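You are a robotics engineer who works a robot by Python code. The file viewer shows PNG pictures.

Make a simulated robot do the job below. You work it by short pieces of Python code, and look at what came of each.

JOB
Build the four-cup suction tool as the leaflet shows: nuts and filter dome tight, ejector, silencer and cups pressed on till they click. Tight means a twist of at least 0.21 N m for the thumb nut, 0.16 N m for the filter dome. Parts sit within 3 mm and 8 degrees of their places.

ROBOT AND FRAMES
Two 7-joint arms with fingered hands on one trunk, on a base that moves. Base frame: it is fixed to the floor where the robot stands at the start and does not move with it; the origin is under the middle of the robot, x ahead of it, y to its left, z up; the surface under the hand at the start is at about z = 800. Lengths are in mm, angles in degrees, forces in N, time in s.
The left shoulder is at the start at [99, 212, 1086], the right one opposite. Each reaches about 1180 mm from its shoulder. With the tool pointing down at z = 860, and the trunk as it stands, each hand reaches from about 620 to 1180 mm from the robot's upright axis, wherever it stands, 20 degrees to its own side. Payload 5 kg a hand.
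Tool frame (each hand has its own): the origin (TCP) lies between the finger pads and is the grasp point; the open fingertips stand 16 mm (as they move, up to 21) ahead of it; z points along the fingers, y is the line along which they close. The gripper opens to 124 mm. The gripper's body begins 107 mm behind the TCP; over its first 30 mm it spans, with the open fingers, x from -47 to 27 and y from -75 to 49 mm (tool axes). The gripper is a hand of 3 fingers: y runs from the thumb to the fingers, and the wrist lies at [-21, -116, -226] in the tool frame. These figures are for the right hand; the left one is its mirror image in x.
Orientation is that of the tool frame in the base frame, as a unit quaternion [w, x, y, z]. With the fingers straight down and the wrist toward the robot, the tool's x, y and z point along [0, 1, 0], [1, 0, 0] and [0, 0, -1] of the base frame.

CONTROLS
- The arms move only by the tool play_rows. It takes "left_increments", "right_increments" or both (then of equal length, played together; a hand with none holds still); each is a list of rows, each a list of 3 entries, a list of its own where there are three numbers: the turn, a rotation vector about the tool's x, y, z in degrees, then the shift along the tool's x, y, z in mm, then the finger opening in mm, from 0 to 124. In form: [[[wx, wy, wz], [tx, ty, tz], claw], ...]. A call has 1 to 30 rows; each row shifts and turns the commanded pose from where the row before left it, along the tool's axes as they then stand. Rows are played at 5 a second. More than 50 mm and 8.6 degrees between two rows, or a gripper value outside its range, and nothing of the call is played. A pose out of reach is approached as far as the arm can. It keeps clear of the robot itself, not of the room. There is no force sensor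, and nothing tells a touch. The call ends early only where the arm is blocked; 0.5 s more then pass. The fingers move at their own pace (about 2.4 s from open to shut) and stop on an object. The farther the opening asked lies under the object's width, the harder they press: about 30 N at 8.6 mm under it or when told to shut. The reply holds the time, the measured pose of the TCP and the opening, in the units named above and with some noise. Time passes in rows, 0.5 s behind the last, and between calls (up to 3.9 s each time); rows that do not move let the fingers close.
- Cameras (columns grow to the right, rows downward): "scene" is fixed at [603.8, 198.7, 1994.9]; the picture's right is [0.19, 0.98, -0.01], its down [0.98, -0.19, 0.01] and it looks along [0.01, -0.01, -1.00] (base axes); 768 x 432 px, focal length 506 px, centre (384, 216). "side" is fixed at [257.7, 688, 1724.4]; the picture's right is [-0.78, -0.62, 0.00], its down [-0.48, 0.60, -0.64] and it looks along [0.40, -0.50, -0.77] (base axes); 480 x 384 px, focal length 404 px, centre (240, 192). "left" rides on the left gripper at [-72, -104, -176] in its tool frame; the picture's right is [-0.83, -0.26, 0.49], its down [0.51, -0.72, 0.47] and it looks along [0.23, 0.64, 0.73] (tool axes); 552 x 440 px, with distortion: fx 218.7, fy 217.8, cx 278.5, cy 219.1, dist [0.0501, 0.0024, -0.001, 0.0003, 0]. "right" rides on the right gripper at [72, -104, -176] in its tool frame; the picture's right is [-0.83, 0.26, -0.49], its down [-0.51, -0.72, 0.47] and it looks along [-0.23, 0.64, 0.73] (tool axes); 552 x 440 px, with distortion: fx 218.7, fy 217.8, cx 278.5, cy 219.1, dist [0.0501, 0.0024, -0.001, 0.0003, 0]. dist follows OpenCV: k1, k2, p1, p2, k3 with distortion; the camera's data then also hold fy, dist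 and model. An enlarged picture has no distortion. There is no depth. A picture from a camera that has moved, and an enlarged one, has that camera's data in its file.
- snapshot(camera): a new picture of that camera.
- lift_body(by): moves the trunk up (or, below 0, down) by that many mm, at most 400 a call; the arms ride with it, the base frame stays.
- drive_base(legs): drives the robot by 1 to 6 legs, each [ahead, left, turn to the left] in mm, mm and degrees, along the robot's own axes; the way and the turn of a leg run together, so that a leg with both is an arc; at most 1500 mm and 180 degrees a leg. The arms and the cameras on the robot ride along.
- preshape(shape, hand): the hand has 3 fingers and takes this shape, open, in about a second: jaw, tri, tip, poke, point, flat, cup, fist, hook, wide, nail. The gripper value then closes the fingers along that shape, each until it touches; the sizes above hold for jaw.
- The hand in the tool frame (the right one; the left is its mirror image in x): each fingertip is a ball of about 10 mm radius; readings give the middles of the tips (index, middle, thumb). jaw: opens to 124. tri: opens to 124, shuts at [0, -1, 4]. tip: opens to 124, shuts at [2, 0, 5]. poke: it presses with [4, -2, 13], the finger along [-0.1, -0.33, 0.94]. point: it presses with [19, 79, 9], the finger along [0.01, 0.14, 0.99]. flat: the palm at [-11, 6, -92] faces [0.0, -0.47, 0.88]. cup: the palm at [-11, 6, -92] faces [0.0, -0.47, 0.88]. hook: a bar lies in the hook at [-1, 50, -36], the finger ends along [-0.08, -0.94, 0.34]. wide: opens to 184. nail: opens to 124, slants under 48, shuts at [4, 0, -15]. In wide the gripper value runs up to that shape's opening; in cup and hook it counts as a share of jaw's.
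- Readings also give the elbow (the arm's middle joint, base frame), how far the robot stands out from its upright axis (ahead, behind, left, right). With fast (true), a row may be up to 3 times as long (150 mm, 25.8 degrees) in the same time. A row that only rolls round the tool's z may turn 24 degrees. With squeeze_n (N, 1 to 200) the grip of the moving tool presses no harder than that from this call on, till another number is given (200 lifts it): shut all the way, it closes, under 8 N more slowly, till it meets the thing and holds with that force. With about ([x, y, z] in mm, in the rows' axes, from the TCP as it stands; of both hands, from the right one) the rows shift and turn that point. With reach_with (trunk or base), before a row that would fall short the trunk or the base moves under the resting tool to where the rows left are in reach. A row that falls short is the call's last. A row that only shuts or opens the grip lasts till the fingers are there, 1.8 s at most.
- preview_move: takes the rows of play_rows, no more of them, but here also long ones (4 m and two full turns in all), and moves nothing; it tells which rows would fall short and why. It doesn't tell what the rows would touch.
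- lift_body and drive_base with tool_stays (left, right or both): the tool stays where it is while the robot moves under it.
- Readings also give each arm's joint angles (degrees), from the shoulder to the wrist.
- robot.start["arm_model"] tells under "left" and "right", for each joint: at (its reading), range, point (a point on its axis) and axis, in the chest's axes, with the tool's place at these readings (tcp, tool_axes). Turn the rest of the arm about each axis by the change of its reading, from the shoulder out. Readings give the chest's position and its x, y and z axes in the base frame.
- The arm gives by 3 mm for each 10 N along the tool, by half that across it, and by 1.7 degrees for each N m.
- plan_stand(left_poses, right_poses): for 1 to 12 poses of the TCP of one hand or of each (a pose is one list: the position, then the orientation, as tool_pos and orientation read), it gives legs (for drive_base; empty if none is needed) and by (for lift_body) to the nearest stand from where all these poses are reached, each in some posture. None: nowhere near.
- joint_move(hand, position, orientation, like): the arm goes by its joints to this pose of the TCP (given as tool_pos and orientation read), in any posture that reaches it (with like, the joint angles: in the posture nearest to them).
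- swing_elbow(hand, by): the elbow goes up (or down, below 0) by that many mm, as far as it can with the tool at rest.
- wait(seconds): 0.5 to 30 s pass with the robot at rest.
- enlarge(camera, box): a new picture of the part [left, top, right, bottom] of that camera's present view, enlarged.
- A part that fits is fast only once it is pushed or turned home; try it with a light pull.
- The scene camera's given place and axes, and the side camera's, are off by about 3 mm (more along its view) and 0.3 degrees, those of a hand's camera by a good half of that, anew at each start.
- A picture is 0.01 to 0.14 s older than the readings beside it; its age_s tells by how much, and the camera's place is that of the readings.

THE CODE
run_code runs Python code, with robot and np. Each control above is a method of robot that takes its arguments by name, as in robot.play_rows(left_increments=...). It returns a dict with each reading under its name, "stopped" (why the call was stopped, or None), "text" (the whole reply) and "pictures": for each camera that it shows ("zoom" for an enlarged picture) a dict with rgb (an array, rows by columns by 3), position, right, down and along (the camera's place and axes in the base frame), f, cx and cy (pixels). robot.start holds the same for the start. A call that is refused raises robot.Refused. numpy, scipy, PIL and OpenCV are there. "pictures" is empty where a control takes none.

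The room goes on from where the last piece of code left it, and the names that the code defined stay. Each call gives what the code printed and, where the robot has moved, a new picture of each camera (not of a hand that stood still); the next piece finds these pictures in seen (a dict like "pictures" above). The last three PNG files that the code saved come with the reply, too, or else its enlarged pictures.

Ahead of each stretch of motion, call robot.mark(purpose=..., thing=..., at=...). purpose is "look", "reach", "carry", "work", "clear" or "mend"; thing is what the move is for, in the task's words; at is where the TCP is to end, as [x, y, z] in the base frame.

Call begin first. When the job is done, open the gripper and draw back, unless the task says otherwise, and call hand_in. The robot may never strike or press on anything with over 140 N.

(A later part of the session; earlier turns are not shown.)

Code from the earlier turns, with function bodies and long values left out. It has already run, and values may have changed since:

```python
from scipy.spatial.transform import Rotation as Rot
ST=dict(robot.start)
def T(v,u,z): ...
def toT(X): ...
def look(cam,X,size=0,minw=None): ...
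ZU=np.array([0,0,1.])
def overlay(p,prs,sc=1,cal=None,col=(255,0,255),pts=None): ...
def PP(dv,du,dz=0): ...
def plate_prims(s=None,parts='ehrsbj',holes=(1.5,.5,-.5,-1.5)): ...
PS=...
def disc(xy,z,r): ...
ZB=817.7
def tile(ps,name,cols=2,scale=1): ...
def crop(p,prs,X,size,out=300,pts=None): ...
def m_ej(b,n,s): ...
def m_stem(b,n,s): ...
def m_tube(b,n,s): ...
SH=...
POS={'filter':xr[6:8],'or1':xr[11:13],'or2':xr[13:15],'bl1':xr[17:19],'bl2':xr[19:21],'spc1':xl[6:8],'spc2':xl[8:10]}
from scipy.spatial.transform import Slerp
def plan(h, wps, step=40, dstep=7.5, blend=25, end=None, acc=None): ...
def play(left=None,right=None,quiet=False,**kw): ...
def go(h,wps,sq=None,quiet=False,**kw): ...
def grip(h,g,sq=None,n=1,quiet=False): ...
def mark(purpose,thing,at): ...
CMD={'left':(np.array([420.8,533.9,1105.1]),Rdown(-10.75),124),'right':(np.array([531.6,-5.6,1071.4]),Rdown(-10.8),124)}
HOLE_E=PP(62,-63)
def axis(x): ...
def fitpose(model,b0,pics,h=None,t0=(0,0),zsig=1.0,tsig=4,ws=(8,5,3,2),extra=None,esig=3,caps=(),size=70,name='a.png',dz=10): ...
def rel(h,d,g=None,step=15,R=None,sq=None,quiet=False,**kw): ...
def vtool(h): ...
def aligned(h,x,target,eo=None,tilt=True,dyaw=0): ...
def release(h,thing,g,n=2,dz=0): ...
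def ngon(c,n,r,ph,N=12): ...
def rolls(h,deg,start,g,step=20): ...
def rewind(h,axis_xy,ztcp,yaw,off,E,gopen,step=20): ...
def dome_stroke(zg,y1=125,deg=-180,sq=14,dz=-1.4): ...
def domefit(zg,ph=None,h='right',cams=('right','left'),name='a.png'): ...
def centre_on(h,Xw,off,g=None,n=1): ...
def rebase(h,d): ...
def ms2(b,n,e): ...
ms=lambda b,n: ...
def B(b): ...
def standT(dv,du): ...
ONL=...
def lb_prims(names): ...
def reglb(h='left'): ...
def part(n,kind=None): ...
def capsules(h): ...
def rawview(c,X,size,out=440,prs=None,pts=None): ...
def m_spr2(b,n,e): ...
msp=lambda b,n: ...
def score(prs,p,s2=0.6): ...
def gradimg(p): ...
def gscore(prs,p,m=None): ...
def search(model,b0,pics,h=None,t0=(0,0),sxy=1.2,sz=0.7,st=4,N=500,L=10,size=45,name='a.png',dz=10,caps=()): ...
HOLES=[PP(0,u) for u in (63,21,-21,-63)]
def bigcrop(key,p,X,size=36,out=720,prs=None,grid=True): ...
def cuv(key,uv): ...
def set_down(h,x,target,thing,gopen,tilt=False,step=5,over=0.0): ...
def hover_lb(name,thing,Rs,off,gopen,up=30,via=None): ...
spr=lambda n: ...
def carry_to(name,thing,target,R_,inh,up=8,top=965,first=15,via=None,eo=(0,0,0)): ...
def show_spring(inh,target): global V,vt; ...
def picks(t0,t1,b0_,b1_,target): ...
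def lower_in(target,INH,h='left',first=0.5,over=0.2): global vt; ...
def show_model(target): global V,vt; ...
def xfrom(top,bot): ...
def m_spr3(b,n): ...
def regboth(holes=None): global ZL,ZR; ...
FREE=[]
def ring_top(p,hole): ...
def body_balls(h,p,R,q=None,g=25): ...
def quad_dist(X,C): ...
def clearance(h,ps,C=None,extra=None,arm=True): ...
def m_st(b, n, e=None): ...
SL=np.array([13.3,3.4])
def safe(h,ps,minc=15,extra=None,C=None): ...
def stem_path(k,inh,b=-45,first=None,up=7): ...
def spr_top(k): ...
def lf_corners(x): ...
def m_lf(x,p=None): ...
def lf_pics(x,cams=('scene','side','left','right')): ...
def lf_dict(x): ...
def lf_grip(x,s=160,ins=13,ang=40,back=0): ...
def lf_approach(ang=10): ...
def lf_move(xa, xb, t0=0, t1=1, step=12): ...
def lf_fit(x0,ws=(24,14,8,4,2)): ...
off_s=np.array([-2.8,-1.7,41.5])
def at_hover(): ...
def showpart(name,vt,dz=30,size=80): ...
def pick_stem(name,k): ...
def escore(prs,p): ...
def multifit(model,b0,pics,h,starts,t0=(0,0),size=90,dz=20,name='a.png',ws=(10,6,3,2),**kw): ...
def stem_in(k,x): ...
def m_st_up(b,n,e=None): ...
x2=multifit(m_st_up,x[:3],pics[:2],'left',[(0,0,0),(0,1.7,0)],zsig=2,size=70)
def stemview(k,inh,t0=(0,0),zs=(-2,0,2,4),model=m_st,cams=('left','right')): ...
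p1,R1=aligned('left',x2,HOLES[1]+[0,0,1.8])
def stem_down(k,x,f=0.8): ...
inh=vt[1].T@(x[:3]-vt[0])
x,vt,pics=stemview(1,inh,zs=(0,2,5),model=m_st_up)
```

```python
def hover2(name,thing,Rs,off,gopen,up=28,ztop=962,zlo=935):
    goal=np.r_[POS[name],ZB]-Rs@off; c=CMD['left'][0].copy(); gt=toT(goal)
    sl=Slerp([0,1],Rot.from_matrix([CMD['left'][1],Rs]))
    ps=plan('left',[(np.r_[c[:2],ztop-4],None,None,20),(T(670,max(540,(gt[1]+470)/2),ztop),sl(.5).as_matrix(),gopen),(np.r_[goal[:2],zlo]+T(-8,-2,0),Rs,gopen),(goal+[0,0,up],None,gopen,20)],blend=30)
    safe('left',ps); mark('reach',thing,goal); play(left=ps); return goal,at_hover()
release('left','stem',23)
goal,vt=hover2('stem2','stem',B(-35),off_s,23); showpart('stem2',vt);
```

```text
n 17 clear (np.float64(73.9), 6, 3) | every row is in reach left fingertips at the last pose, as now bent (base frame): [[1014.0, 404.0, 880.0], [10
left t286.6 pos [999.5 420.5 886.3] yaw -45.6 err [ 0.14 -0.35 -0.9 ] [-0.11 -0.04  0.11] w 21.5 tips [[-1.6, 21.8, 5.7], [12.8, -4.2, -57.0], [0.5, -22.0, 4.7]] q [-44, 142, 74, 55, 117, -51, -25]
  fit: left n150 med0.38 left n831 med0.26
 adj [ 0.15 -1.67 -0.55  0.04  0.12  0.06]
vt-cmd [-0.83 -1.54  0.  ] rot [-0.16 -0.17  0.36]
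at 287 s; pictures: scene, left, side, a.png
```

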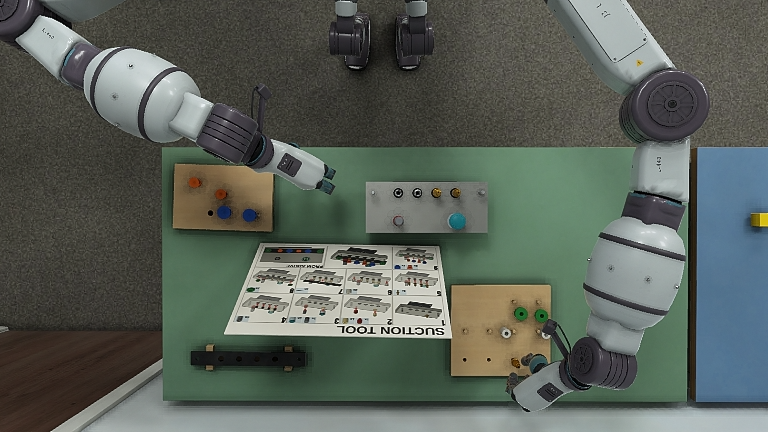

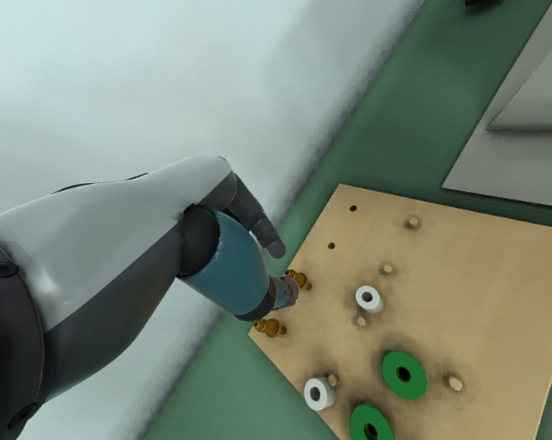

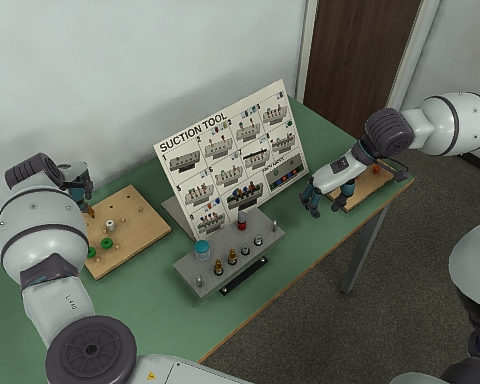

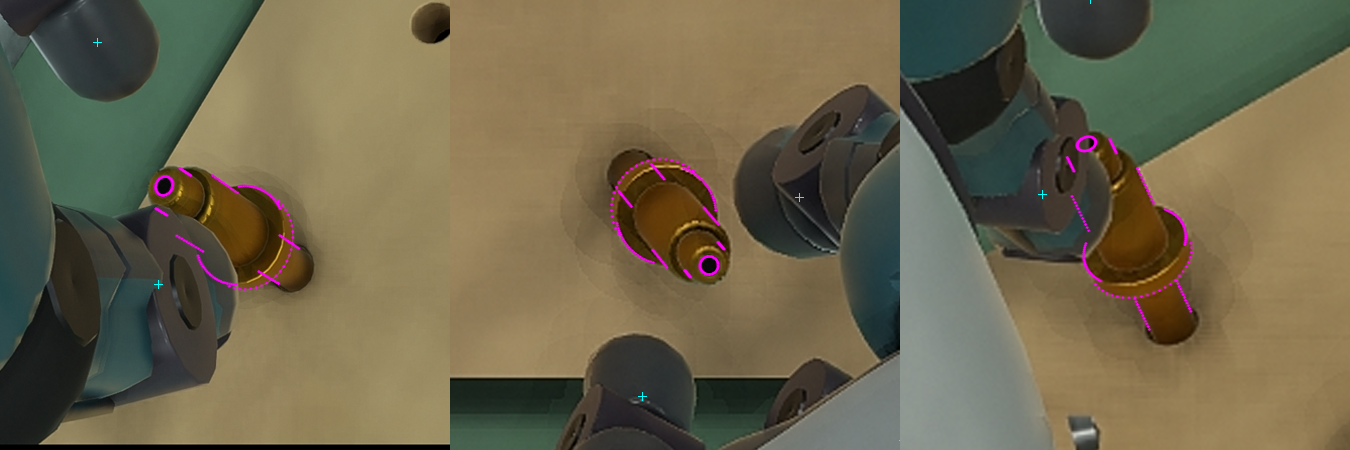

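```python
goal=goal+[0,0,1]
def pick_stem(name,k):
    go('left',[(goal+[0,0,4],None,None,14),(goal,None,None,4)],quiet=True)
    grip('left',0,sq=10); 
    w=ST['left_width']; assert 2<w<10,w
    g=reglb(); vt=vtool('left'); inh=vt[1].T@(np.r_[POS[name],ZB-SL[0]]-vt[0]); print('inh',inh); inh[:2]=[-2.3,-2.2]
    ONL.remove(name)
    c=CMD['left'][0].copy(); ct=toT(c); R_=B(-45); tp=(HOLES[k]+spr_top(k))/2+[0,0,10+7]-R_@inh
    ps=plan('left',[(c+[0,0,17],None,None,5),(T(ct[0]-4,ct[1],950),None,None),(T(680,max(540,(ct[1]+440)/2),990),B(-42),None),(np.r_[tp[:2],995]+T(0,14,0),R_,None),(tp+[0,0,10],None,None,18),(tp,None,None,6)],blend=40)
    safe('left',ps); mark('carry','stem',HOLES[k]+[0,0,42]); play(left=ps); return inh
inh=pick_stem('stem2',2)
x,vt,pics=stemview(2,inh,zs=(-1.5,0,1.5))
tile([crop(p,disc(spr_top(2),890,6.45)+disc(spr_top(2),890,5.15),HOLES[2]+[0,0,18],50,400) for p in pics],'b.png',cols=2)
```

```text
left t289.1 pos [1000.6  420.   858.5] yaw -45.6 err [ 1.24 -0.85 -1.7 ] [-0.06 -0.15  0.11] w 5.4 tips [[-2.9, 12.2, 6.1], [12.8, -5.0, -64.1], [-0.5, -15.2, 2.4]] q [-46, 142, 73, 55, 117, -49, -26]
  fit: left n146 med1.13 left n854 med0.40
 adj [-0.22 -1.    0.5   0.04  0.05 -0.05]
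inh [-2.93 -2.11 55.07]
  n 21 clear (np.float64(79.7), 10, 9) | every row is in reach left fingertips at the last pose, as now bent (base frame): [[584.0, 259.0, 946.0], [588
left t293.9 pos [579.5 271.5 951.6] yaw -55.6 err [ 1.17  1.78 -0.47] [0.   0.   0.14] w 4.3 tips [[-2.9, 12.2, 6.1], [13.1, -3.3, -71.5], [-0.6, -15.7, 3.3]] q [-23, 126, 67, 128, 86, -49, 33]
vt-cmd [0.35 0.87 0.47]
  scores [303, 303, 171]
stem tip-hole [-0.    0.99 27.  ] tilt [1.69 0.51] in tool [-2.89 -2.36 55.53]
at 294 s; pictures: scene, left, side, a.png, b.png
```

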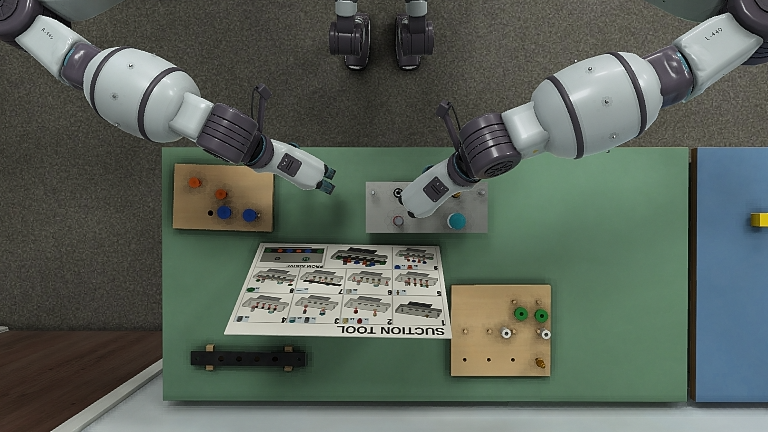

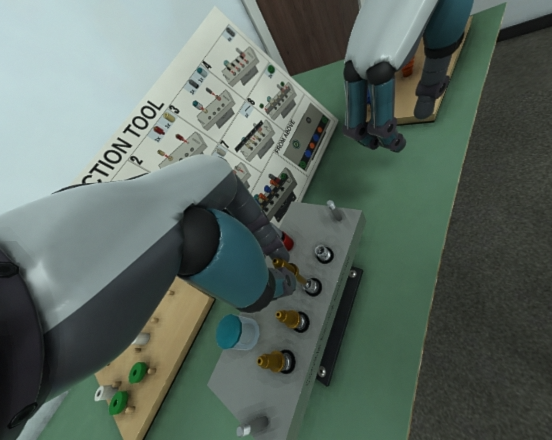

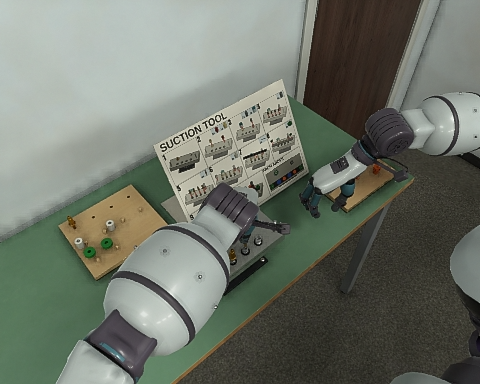

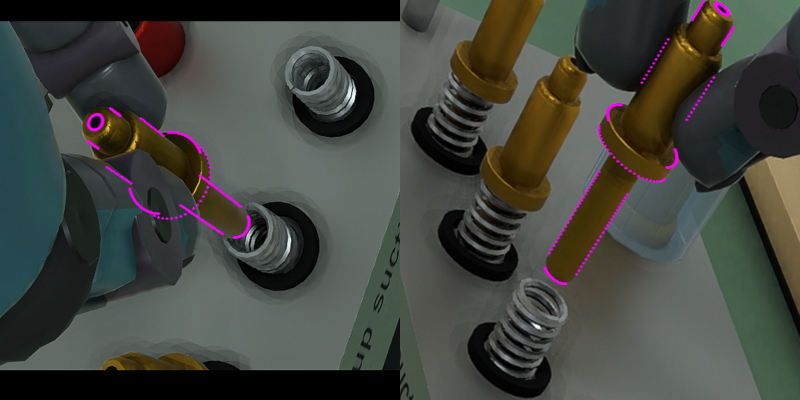

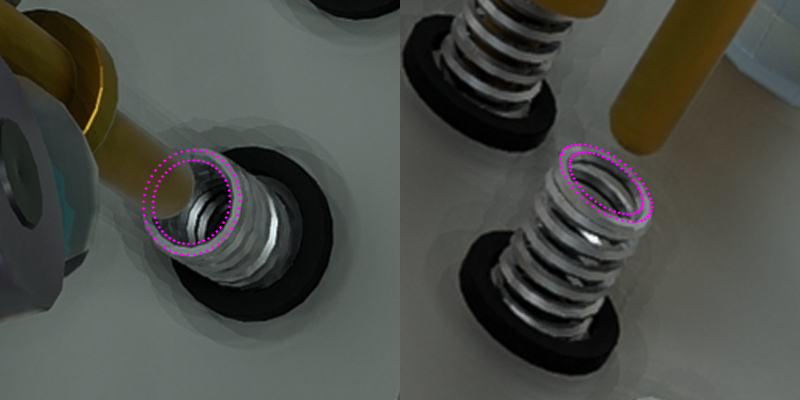

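```python
x_=x.copy(); x_[3:]*=0.7
stem_in(2,x_)
inh=vt[1].T@(x[:3]-vt[0]); x,vt,pics=stemview(2,inh,zs=(0,1),model=m_st_up)
```

```text
left t296.0 pos [579.2 271.  926.2] yaw -55.3 err [ 1.17  0.95 -1.88] [0.05 0.13 0.36] w 4.3 tips [[-2.9, 12.2, 6.1], [13.1, -3.3, -71.5], [-0.6, -15.7, 3.3]] q [-25, 125, 67, 129, 82, -47, 35]
vt-cmd [ 0.04 -0.3   0.36]
  scores [222, 222]
stem tip-hole [-0.17 -0.88  2.91] tilt [0.66 0.09] in tool [-2.79 -2.38 55.5 ]
at 296 s; pictures: scene, left, side, a.png
```

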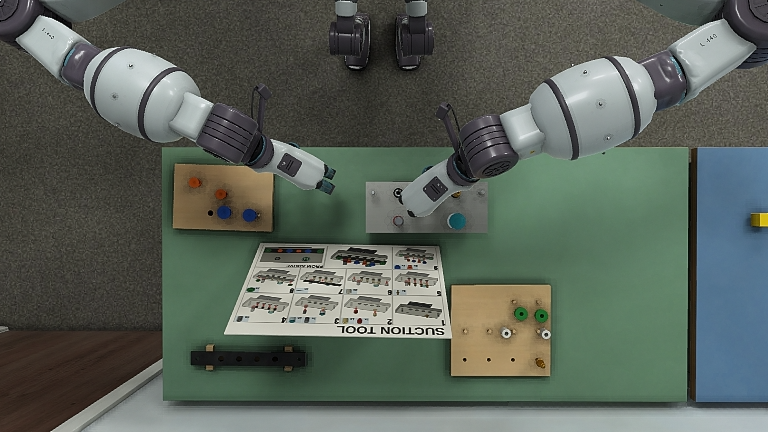

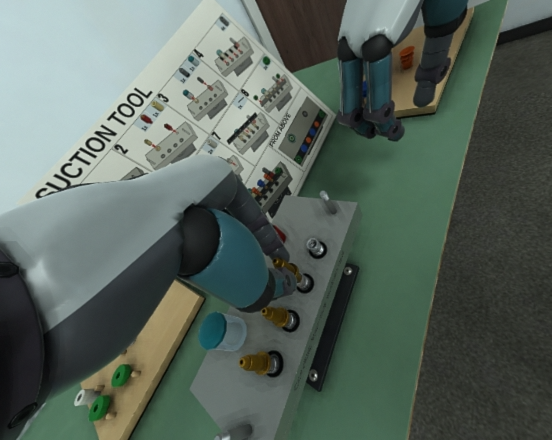

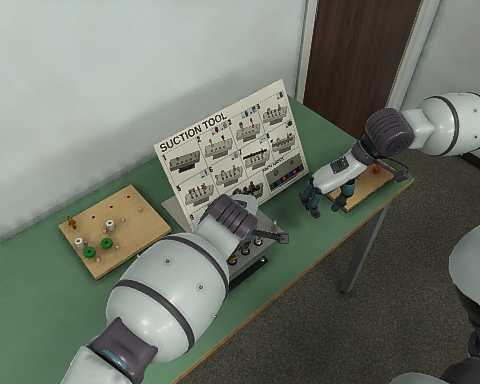

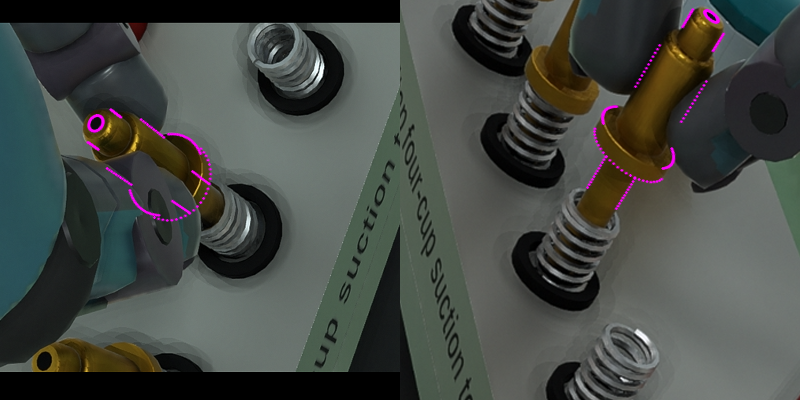

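```python
stem_down(2,x,f=1.0)
inh=vt[1].T@(x[:3]-vt[0]); x,vt,pics=stemview(2,inh,zs=(0,2,5),model=m_st_up)
```

```text
left t297.7 pos [580.7 271.3 911.5] yaw -55.3 err [ 2.51  0.37 -0.67] [0.05 0.13 0.36] w 4.3 tips [[-2.9, 12.2, 6.1], [13.1, -3.3, -71.5], [-0.6, -15.7, 3.3]] q [-26, 125, 66, 129, 80, -46, 35]
vt-cmd [ 0.84 -0.34  1.5 ]
  scores [221, 220, 82]
stem tip-hole [  0.5   -0.04 -11.77] tilt [0.61 0.39] in tool [-3.05 -2.48 55.42]
at 298 s; pictures: scene, left, side, a.png
```

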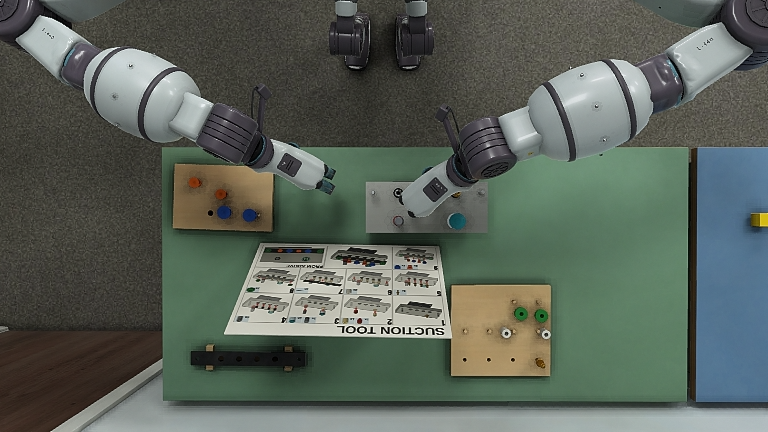

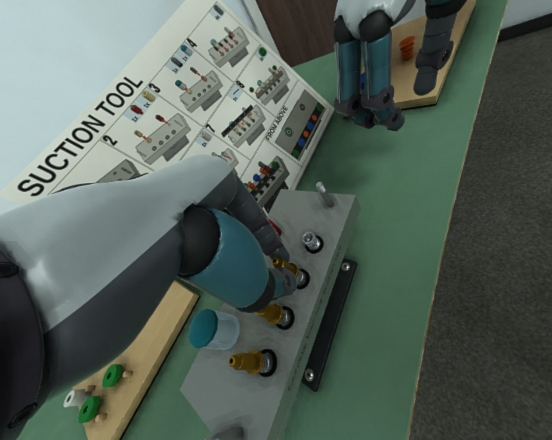

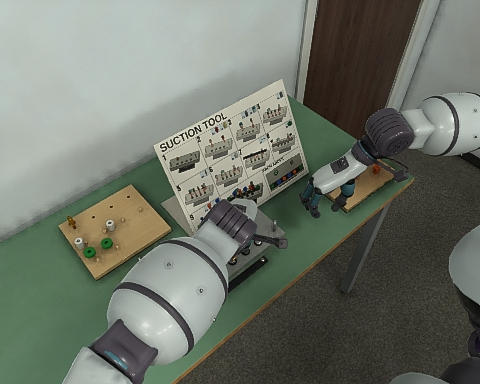

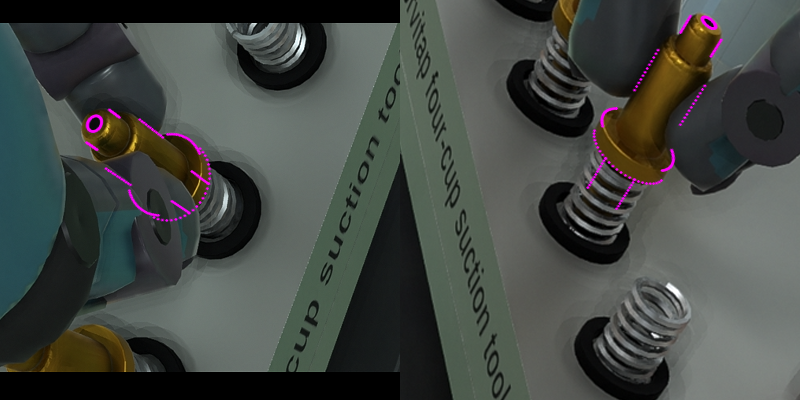

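```python
release('left','stem',23,dz=-0.8)
goal,vt=hover2('stem1','stem',B(-35),off_s+[0,0,1],23); showpart('stem1',vt);
```

```text
n 18 clear (np.float64(76.0), 6, 4) | every row is in reach left fingertips at the last pose, as now bent (base frame): [[1025.0, 461.0, 883.0], [10
left t303.3 pos [1011.1  476.3  887.1] yaw -45.7 err [ 1.36  0.41 -1.1 ] [-0.09  0.21  0.01] w 23.2 tips [[-1.9, 21.1, 4.8], [12.7, -4.0, -57.0], [0.1, -23.1, 3.3]] q [-46, 141, 75, 49, 120, -54, -32]
  fit: left n191 med0.37 left n849 med0.25
 adj [ 1.2  -1.69  0.23  0.07  0.15  0.  ]
vt-cmd [0.08 0.1  0.88] rot [ 0.06 -0.01  0.17]
at 303 s; pictures: scene, left, side, a.png
```

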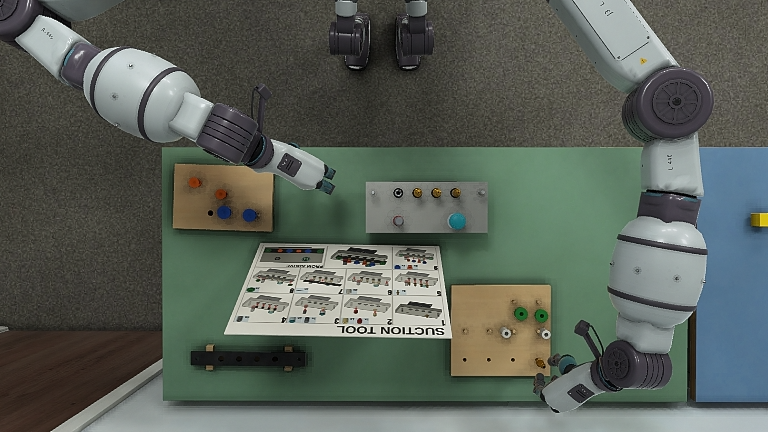

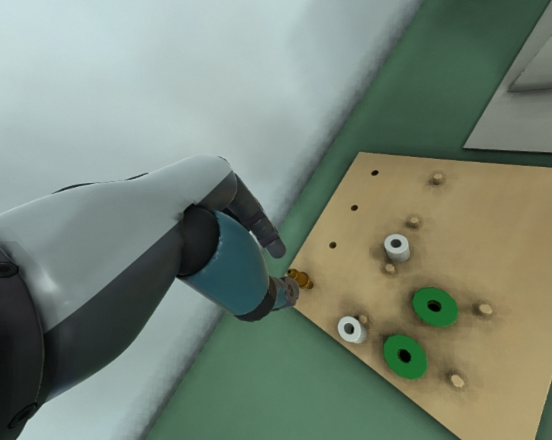

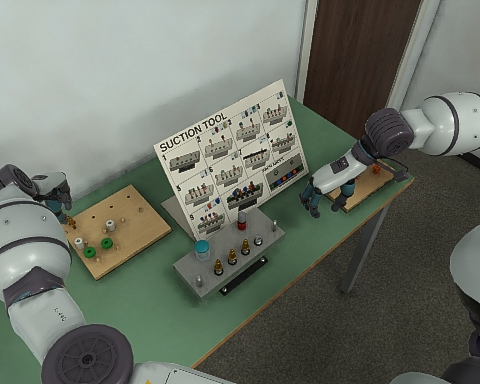

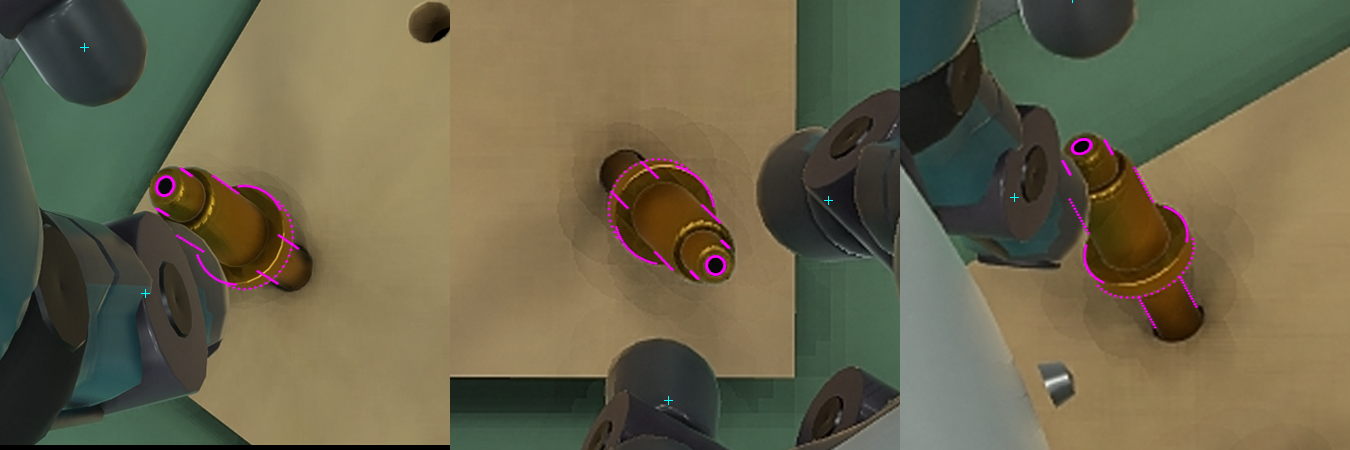

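```python
inh=pick_stem('stem1',3)
x,vt,pics=stemview(3,inh,zs=(-1.5,0,1.5))
tile([crop(p,disc(spr_top(3),890,6.45)+disc(spr_top(3),890,5.15),HOLES[3]+[0,0,18],50,400) for p in pics],'b.png',cols=2)
```

```text
left t305.9 pos [1011.   477.   858.8] yaw -45.7 err [ 1.26  1.11 -1.4 ] [0.06 0.15 0.01] w 8.8 tips [[-3.0, 12.9, 4.9], [12.1, -4.4, -64.6], [-0.3, -13.4, 3.2]] q [-48, 141, 75, 50, 120, -52, -33]
  fit: left n180 med0.58 left n807 med0.32
 adj [ 0.38 -0.75  0.31  0.02  0.08 -0.03]
inh [-2.44 -1.65 54.9 ]
  n 23 clear (np.float64(83.0), 13, 4) | every row is in reach left fingertips at the last pose, as now bent (base frame): [[577.0, 216.0, 946.0], [580
left t311.0 pos [572.4 228.9 950.5] yaw -55.6 err [ 2.07  0.89 -1.4 ] [-0.07  0.22  0.14] w 7.0 tips [[-3.0, 12.9, 4.9], [11.7, -3.0, -71.1], [-0.1, -13.4, 4.7]] q [-22, 132, 66, 127, 85, -47, 39]
vt-cmd [0.67 0.44 0.28]
  scores [159, 146, 136]
stem tip-hole [ 1.37 -1.46 27.28] tilt [-0.   -0.19] in tool [-2.56 -0.4  54.92]
at 311 s; pictures: scene, left, side, a.png, b.png
```

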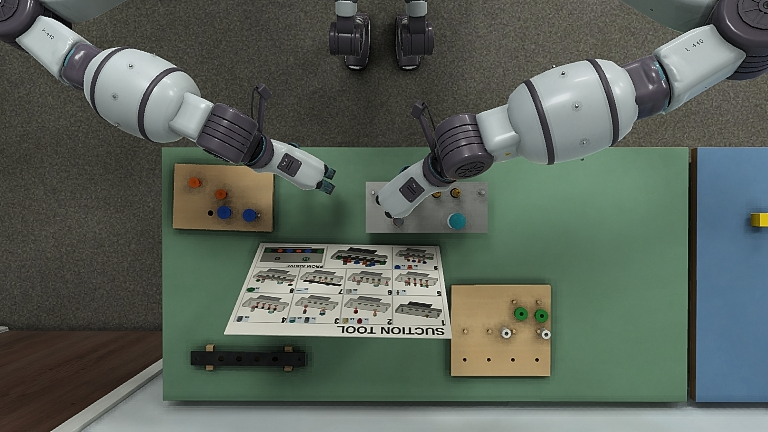

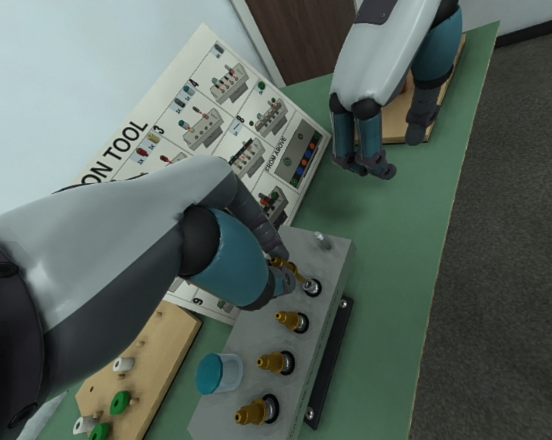

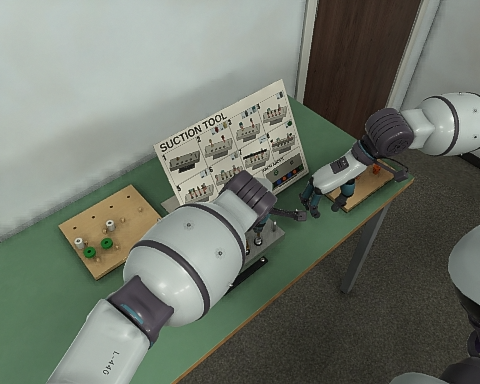

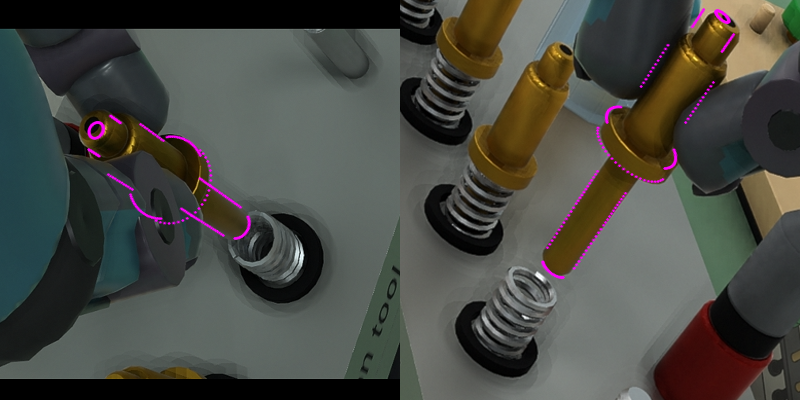

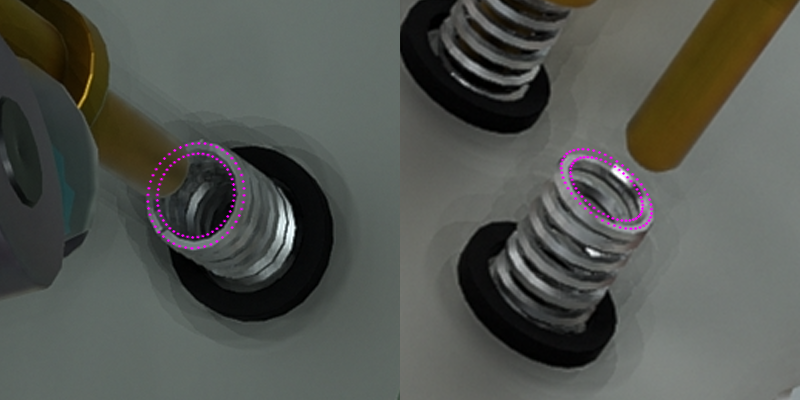

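```python
x=multifit(m_st,x[:3],pics,'left',[(0,0,0),(0,0,1),(1,-1,0),(1,1,0),(-1,-1,0),(1,-1,1),(0,0,-1)],zsig=2,ws=(14,10,6,4,3,2),size=70); print(x[:3]-HOLES[3],x[3:],vt[1].T@(x[:3]-vt[0]))
prs=plate_prims(parts='ehrs',holes=FREE)+[('c',hh,ZU,PS[0],'front') for hh in HOLES]+m_ej(HOLE_E,ZU,SH['ej'])[:2]
tile([overlay(look(c,PP(25,u),200),prs) for c in ('left','right') for u in (-65,65)],'b.png',cols=2,scale=1.3)
```

```text
scores [302, 302, 302, 302, 302, 302, 302]
[ 1.16 -1.18 27.39] [1.11 0.96] [-2.58 -0.75 54.8 ]
at 311 s; pictures: a.png, b.png
```

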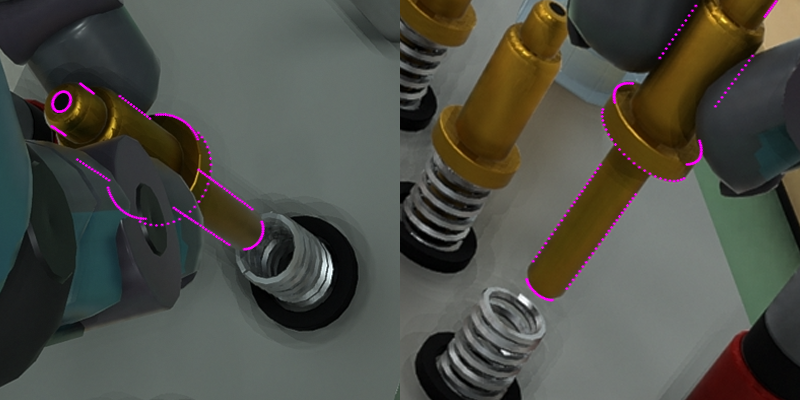

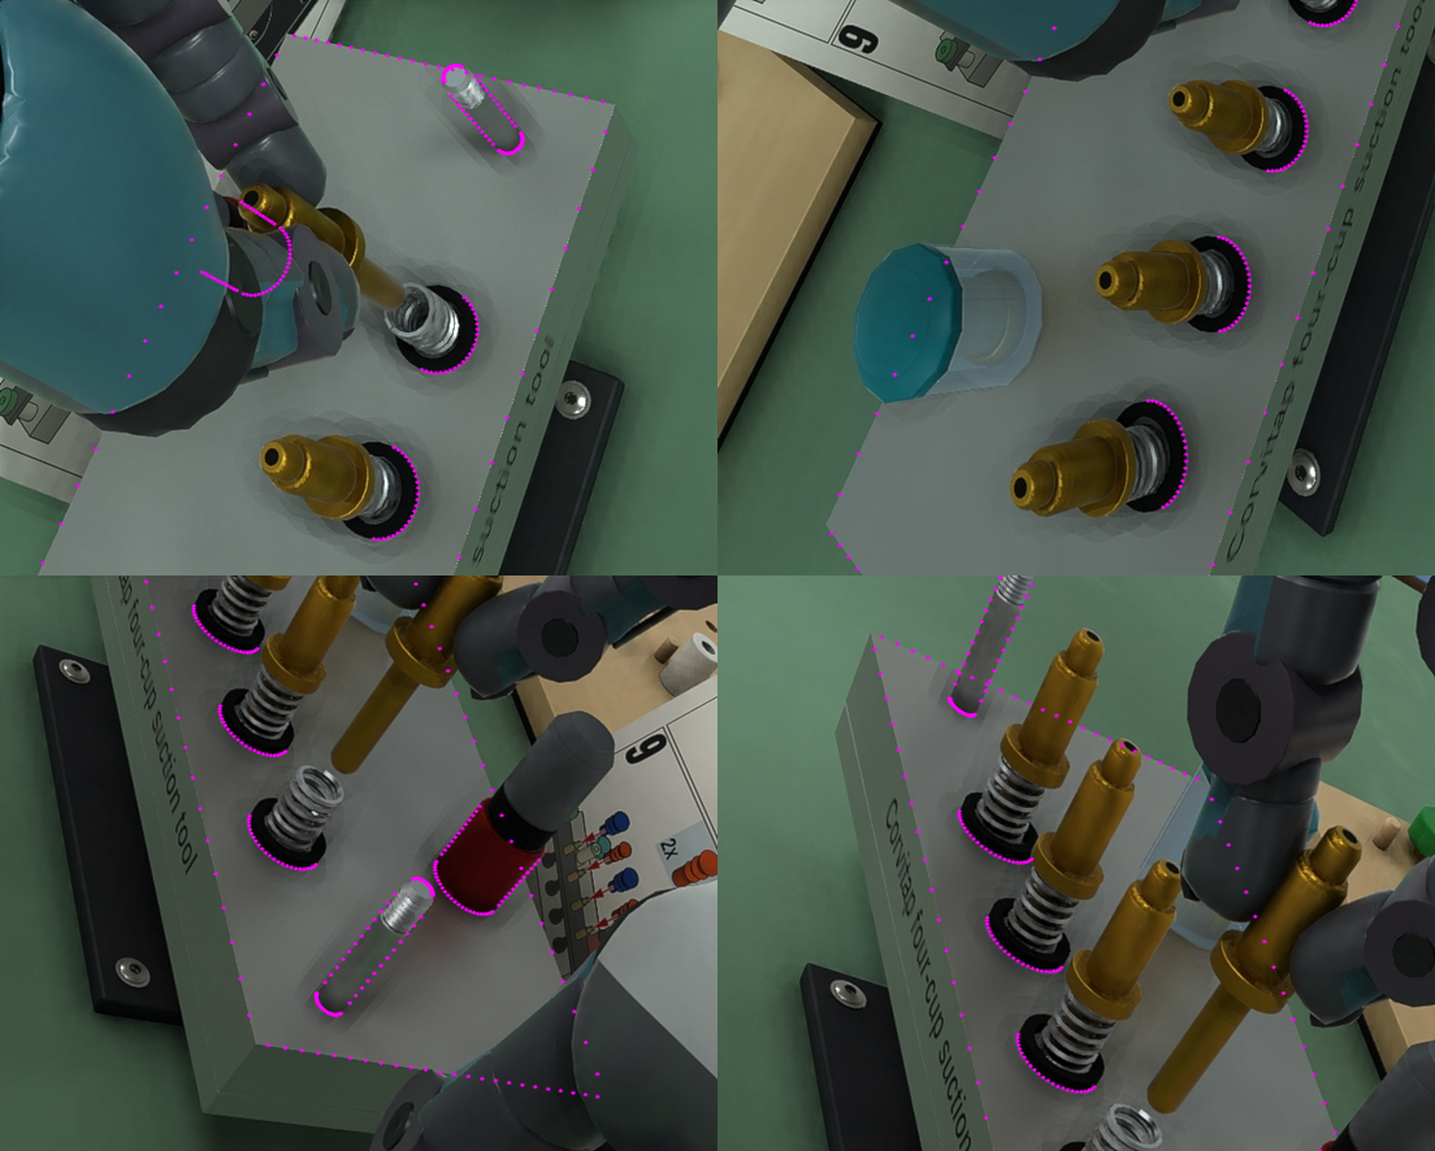

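```python
multifit.__defaults__=((0,0),90,20,'a.png',(14,10,6,4,3,2))
x_=x.copy(); x_[3:]*=0.7
stem_in(3,x_)
inh=vt[1].T@(x[:3]-vt[0]); x,vt,pics=stemview(3,inh,zs=(0,1),model=m_st_up)
```

```text
left t313.2 pos [571.  230.5 925.9] yaw -55.7 err [ 2.52  0.6  -1.62] [-0.    0.08 -0.  ] w 6.0 tips [[-2.7, 14.6, 5.3], [11.7, -3.0, -71.1], [-0.6, -13.2, 2.5]] q [-24, 131, 66, 128, 80, -46, 41]
vt-cmd [1.12 0.34 0.08]
  scores [226, 226]
stem tip-hole [-0.55  1.67  2.81] tilt [3.07 1.76] in tool [-2.42 -2.7  54.75]
at 313 s; pictures: scene, left, side, a.png
```

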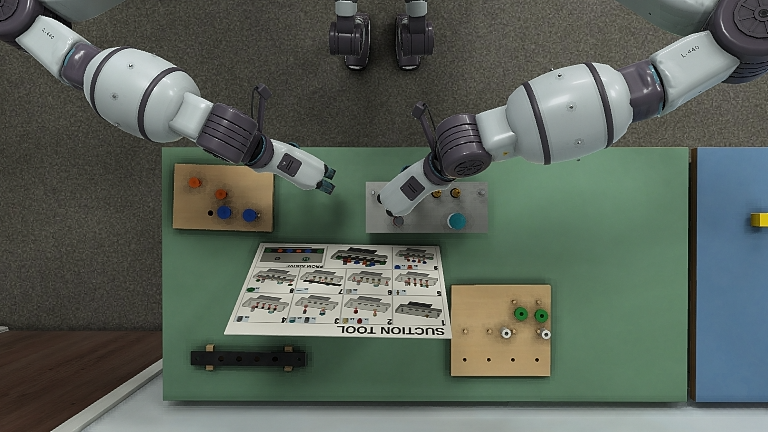

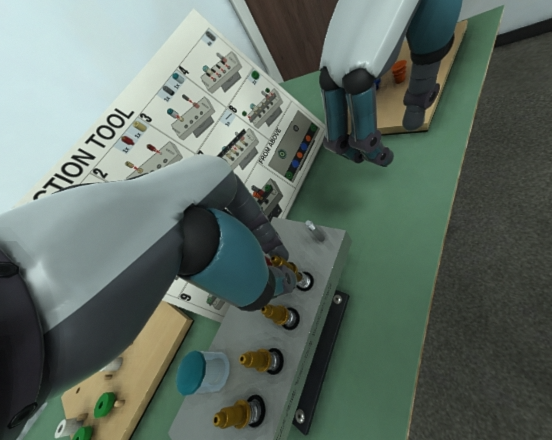

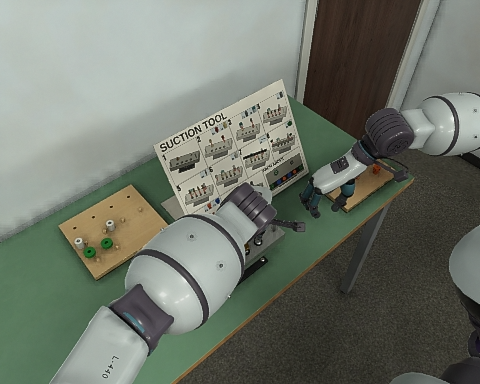

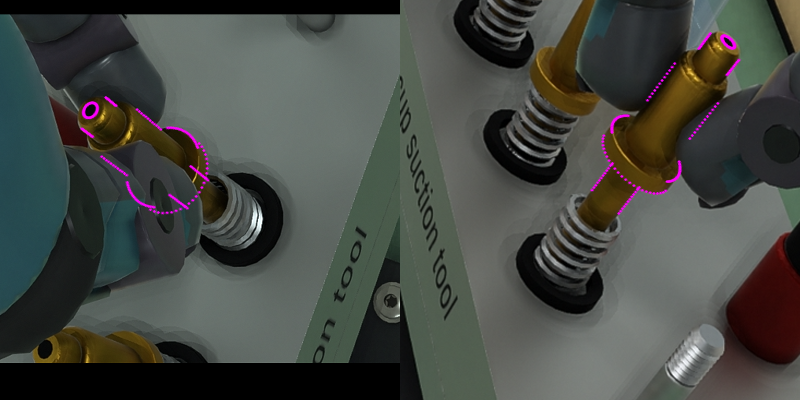

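```python
x_=x.copy(); x_[3:]*=0.65
p1,R1=aligned('left',x_,HOLES[3]+[0,0,1.8])
go('left',[(p1,R1,None,1.3)])
inh=vt[1].T@(x[:3]-vt[0]); x,vt,pics=stemview(3,inh,zs=(0,1),model=m_st_up)
```

```text
left t315.3 pos [568.7 231.8 926.2] yaw -55.7 err [ 0.77  1.67 -0.33] [ 0.33 -0.01  0.03] w 6.5 tips [[-2.9, 12.7, 5.1], [11.7, -3.0, -71.1], [-0.6, -13.2, 2.5]] q [-25, 130, 65, 130, 76, -44, 43]
vt-cmd [ 0.03  1.03 -0.29]
  scores [230, 229]
stem tip-hole [-1.01  0.82  1.33] tilt [0.86 0.31] in tool [-2.42 -2.62 54.85]
at 315 s; pictures: scene, side, a.png
```

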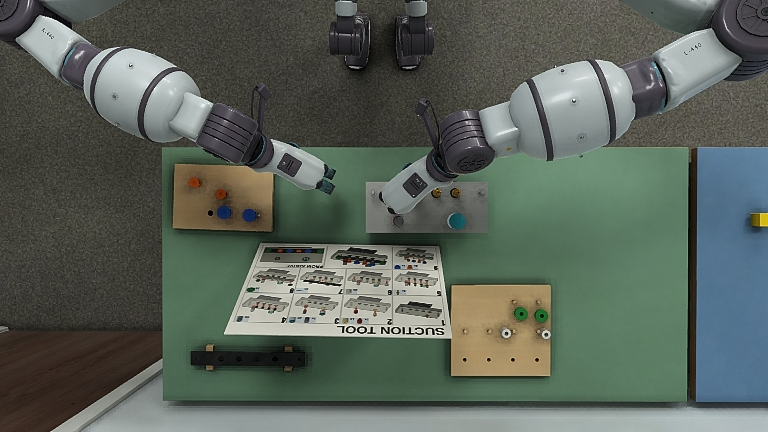

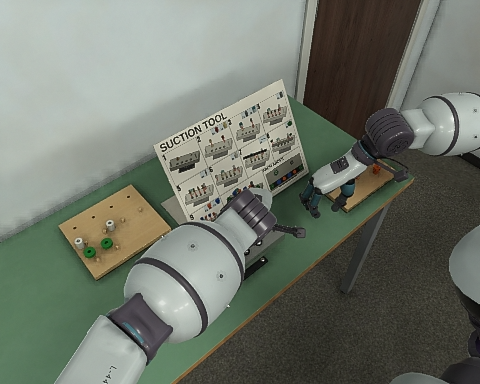

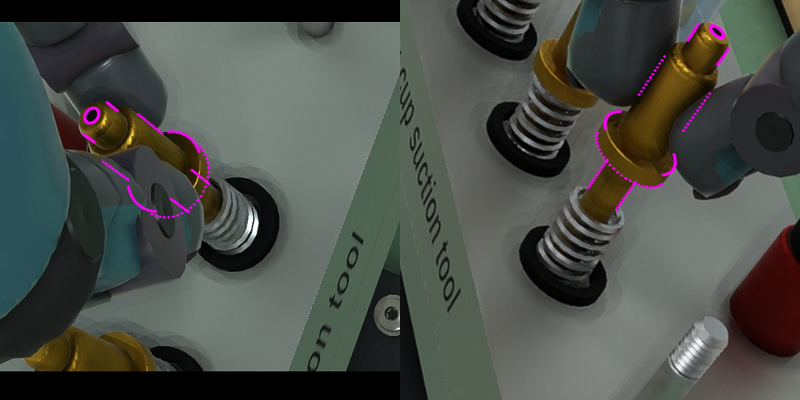

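```python
d=HOLES[3]-x[:3]; c=CMD['left'][0].copy(); dxy=d*[1,1,0]*0.9
go('left',[(c+dxy+[0,0,-0.2],None,None,0.8),(c+dxy+[0,0,-5],None,None,1.4)],blend=0.2,end=1.4)
inh=vt[1].T@(x[:3]-vt[0]); x,vt,pics=stemview(3,inh,zs=(0,2,4),model=m_st_up)
if x[2]-870<-2.2 and np.linalg.norm((x[:3]-HOLES[3])[:2])<1:
    rel('left',[0,0,857-x[2]],step=3.5)
    inh=vt[1].T@(x[:3]-vt[0]); x,vt,pics=stemview(3,inh,zs=(0,2,4),model=m_st_up)
```

```text
left t316.5 pos [571.6 229.9 919.6] yaw -55.6 err [ 2.76  0.5  -1.93] [0.3  0.1  0.14] w 6.5 tips [[-2.9, 12.7, 5.1], [11.7, -3.0, -71.1], [-0.6, -13.2, 2.5]] q [-25, 130, 65, 129, 76, -44, 43]
vt-cmd [ 0.79  0.3  -0.19]
  scores [218, 216, 89]
stem tip-hole [ 0.47 -0.5  -3.48] tilt [0.98 0.42] in tool [-2.53 -2.77 54.74]
left t317.6 pos [571.1 229.8 910. ] yaw -55.7 err [ 2.26  0.4  -2.01] [-0.1   0.21  0.02] w 6.5 tips [[-2.9, 12.7, 5.1], [11.7, -3.0, -71.1], [-0.6, -13.2, 2.5]] q [-26, 130, 64, 130, 74, -43, 44]
vt-cmd [ 0.77 -0.05 -0.67]
  scores [210, 210, 210]
stem tip-hole [  0.3   -0.25 -13.3 ] tilt [1.67 0.55] in tool [-2.13 -3.7  54.52]
at 318 s; pictures: scene, left, side, a.png
```

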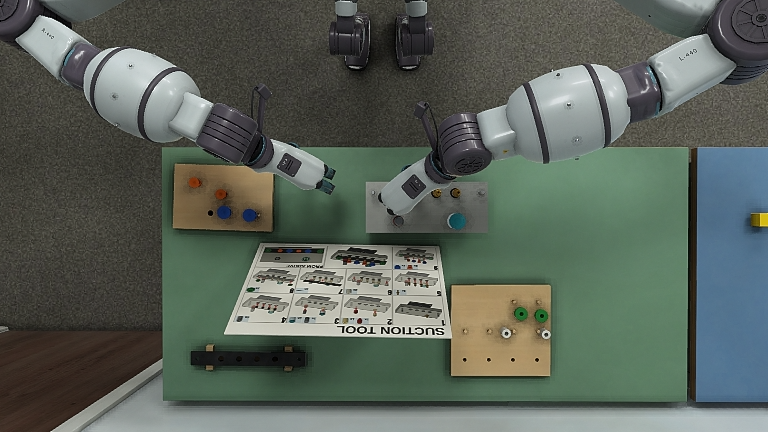

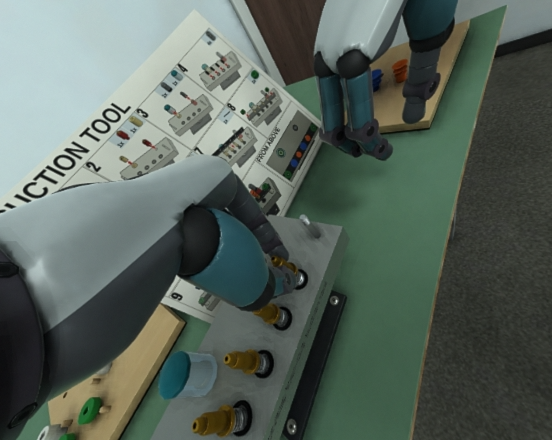

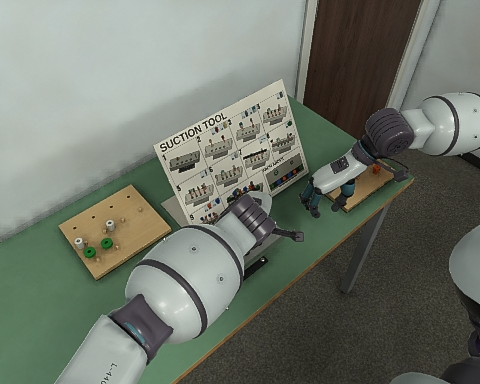

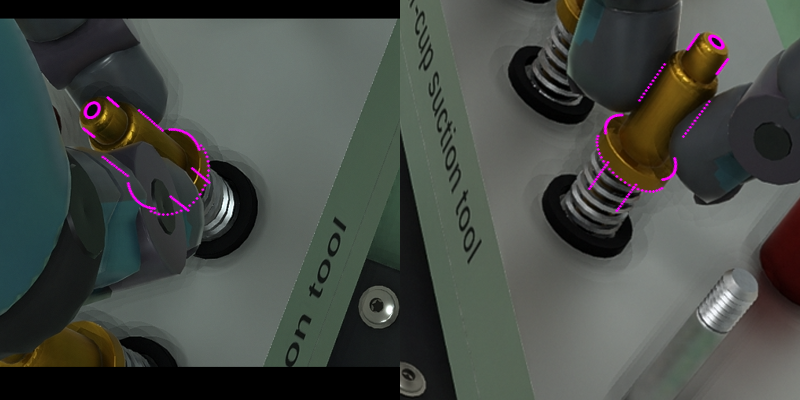

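```python
release('left','stem',23)
off_c=np.array([-2.5,-1.3,23.5])
goal,vt=hover2('spc1','spacer',B(-35),off_c,31,up=26,zlo=925)
pics=showpart('spc1',vt,dz=15)
xs=fitpose(lambda b,n:m_tube(b,n,SH['spc']),np.r_[POS['spc1'],ZB],pics[:2],h='left',zsig=.2,tsig=.2,name=None); print(xs[:2]-POS['spc1'],SH['spc'],SH['nut'])
```

```text
n 18 clear (np.float64(67.9), 6, 4) | every row is in reach left fingertips at the last pose, as now bent (base frame): [[963.0, 487.0, 860.0], [956
left t323.4 pos [949.7 503.1 866. ] yaw -45.6 err [ 1.58  1.83 -1.2 ] [-0.11 -0.04  0.11] w 27.9 tips [[-1.2, 25.0, 5.1], [12.9, -3.6, -56.7], [-0.2, -25.9, 4.0]] q [-42, 131, 70, 67, 117, -48, -26]
  fit: left n259 med0.46 left n733 med0.23
 adj [ 0.22 -0.2  -1.08 -0.05  0.14  0.07]
vt-cmd [-0.23  1.06  0.1 ] rot [-0.01 -0.17  0.25]
  fit: left n123 med0.50 scene n142 med0.23
[ 0.06 -0.04] [9.95, 24.8, 4.45] [14.51  2.3  15.18  4.44]
at 323 s; pictures: scene, left, side, a.png
```

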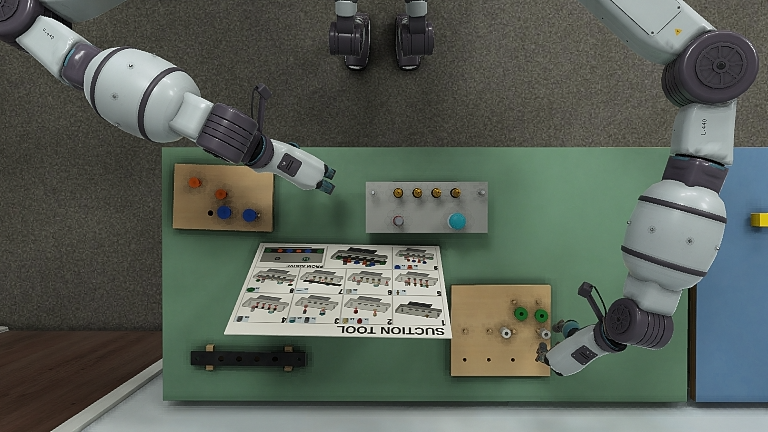

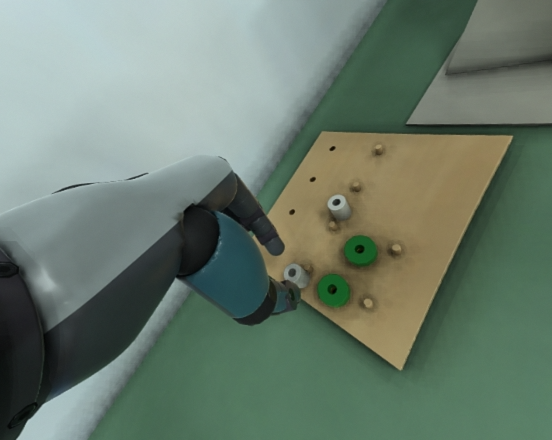

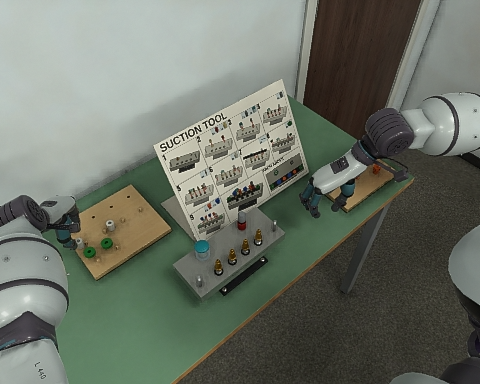

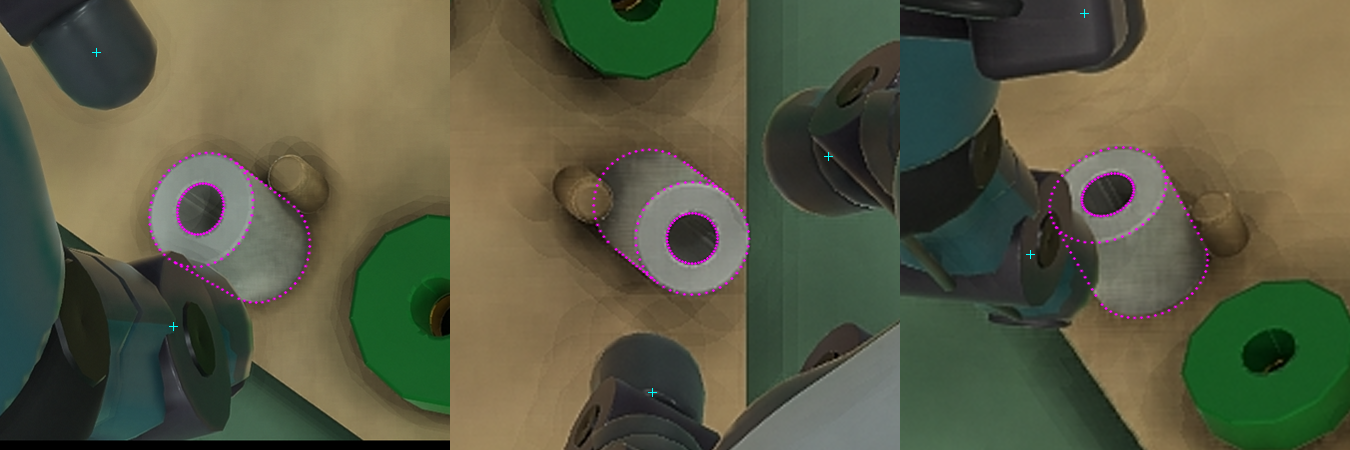

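```python
m_spc=lambda b,n:m_tube(b,n,SH['spc'])
def pick_spc(name):
    gl=goal-[0,0,0.8]
    go('left',[(gl+[0,0,4],None,None,14),(gl,None,None,4)],quiet=True)
    grip('left',0,sq=8); ONL.remove(name)
    g=reglb(); vt=vtool('left'); b0=np.r_[POS[name],ZB]; pics=[look(c,b0+[0,0,12],60) for c in ('left','scene','side')]
    x=multifit(m_spc,b0,pics,'left',[(0,0,0)],size=60,dz=12,ws=(8,5,3,2)); inh=vt[1].T@(x[:3]-vt[0]); print(x[:3]-b0,x[3:],'inh',inh,vt[1].T@axis(x)); return inh
inh=pick_spc('spc1')
```

```text
left t325.7 pos [950.9 502.7 839.2] yaw -45.6 err [ 2.78  1.43 -1.2 ] [-0.11 -0.04  0.11] w 16.2 tips [[-2.6, 16.1, 4.8], [12.3, -5.1, -60.5], [0.3, -18.9, 2.6]] q [-44, 131, 69, 67, 117, -46, -26]
  fit: left n149 med0.60 left n602 med0.25
 adj [ 0.28 -1.03 -0.38  0.02  0.08  0.03]
  scores [256]
[ 0.54 -0.77  0.74] [ 0.02 -0.31] inh [-3.38 -1.43 21.58] [-0. -0. -1.]
at 326 s; pictures: scene, left, side, a.png
```

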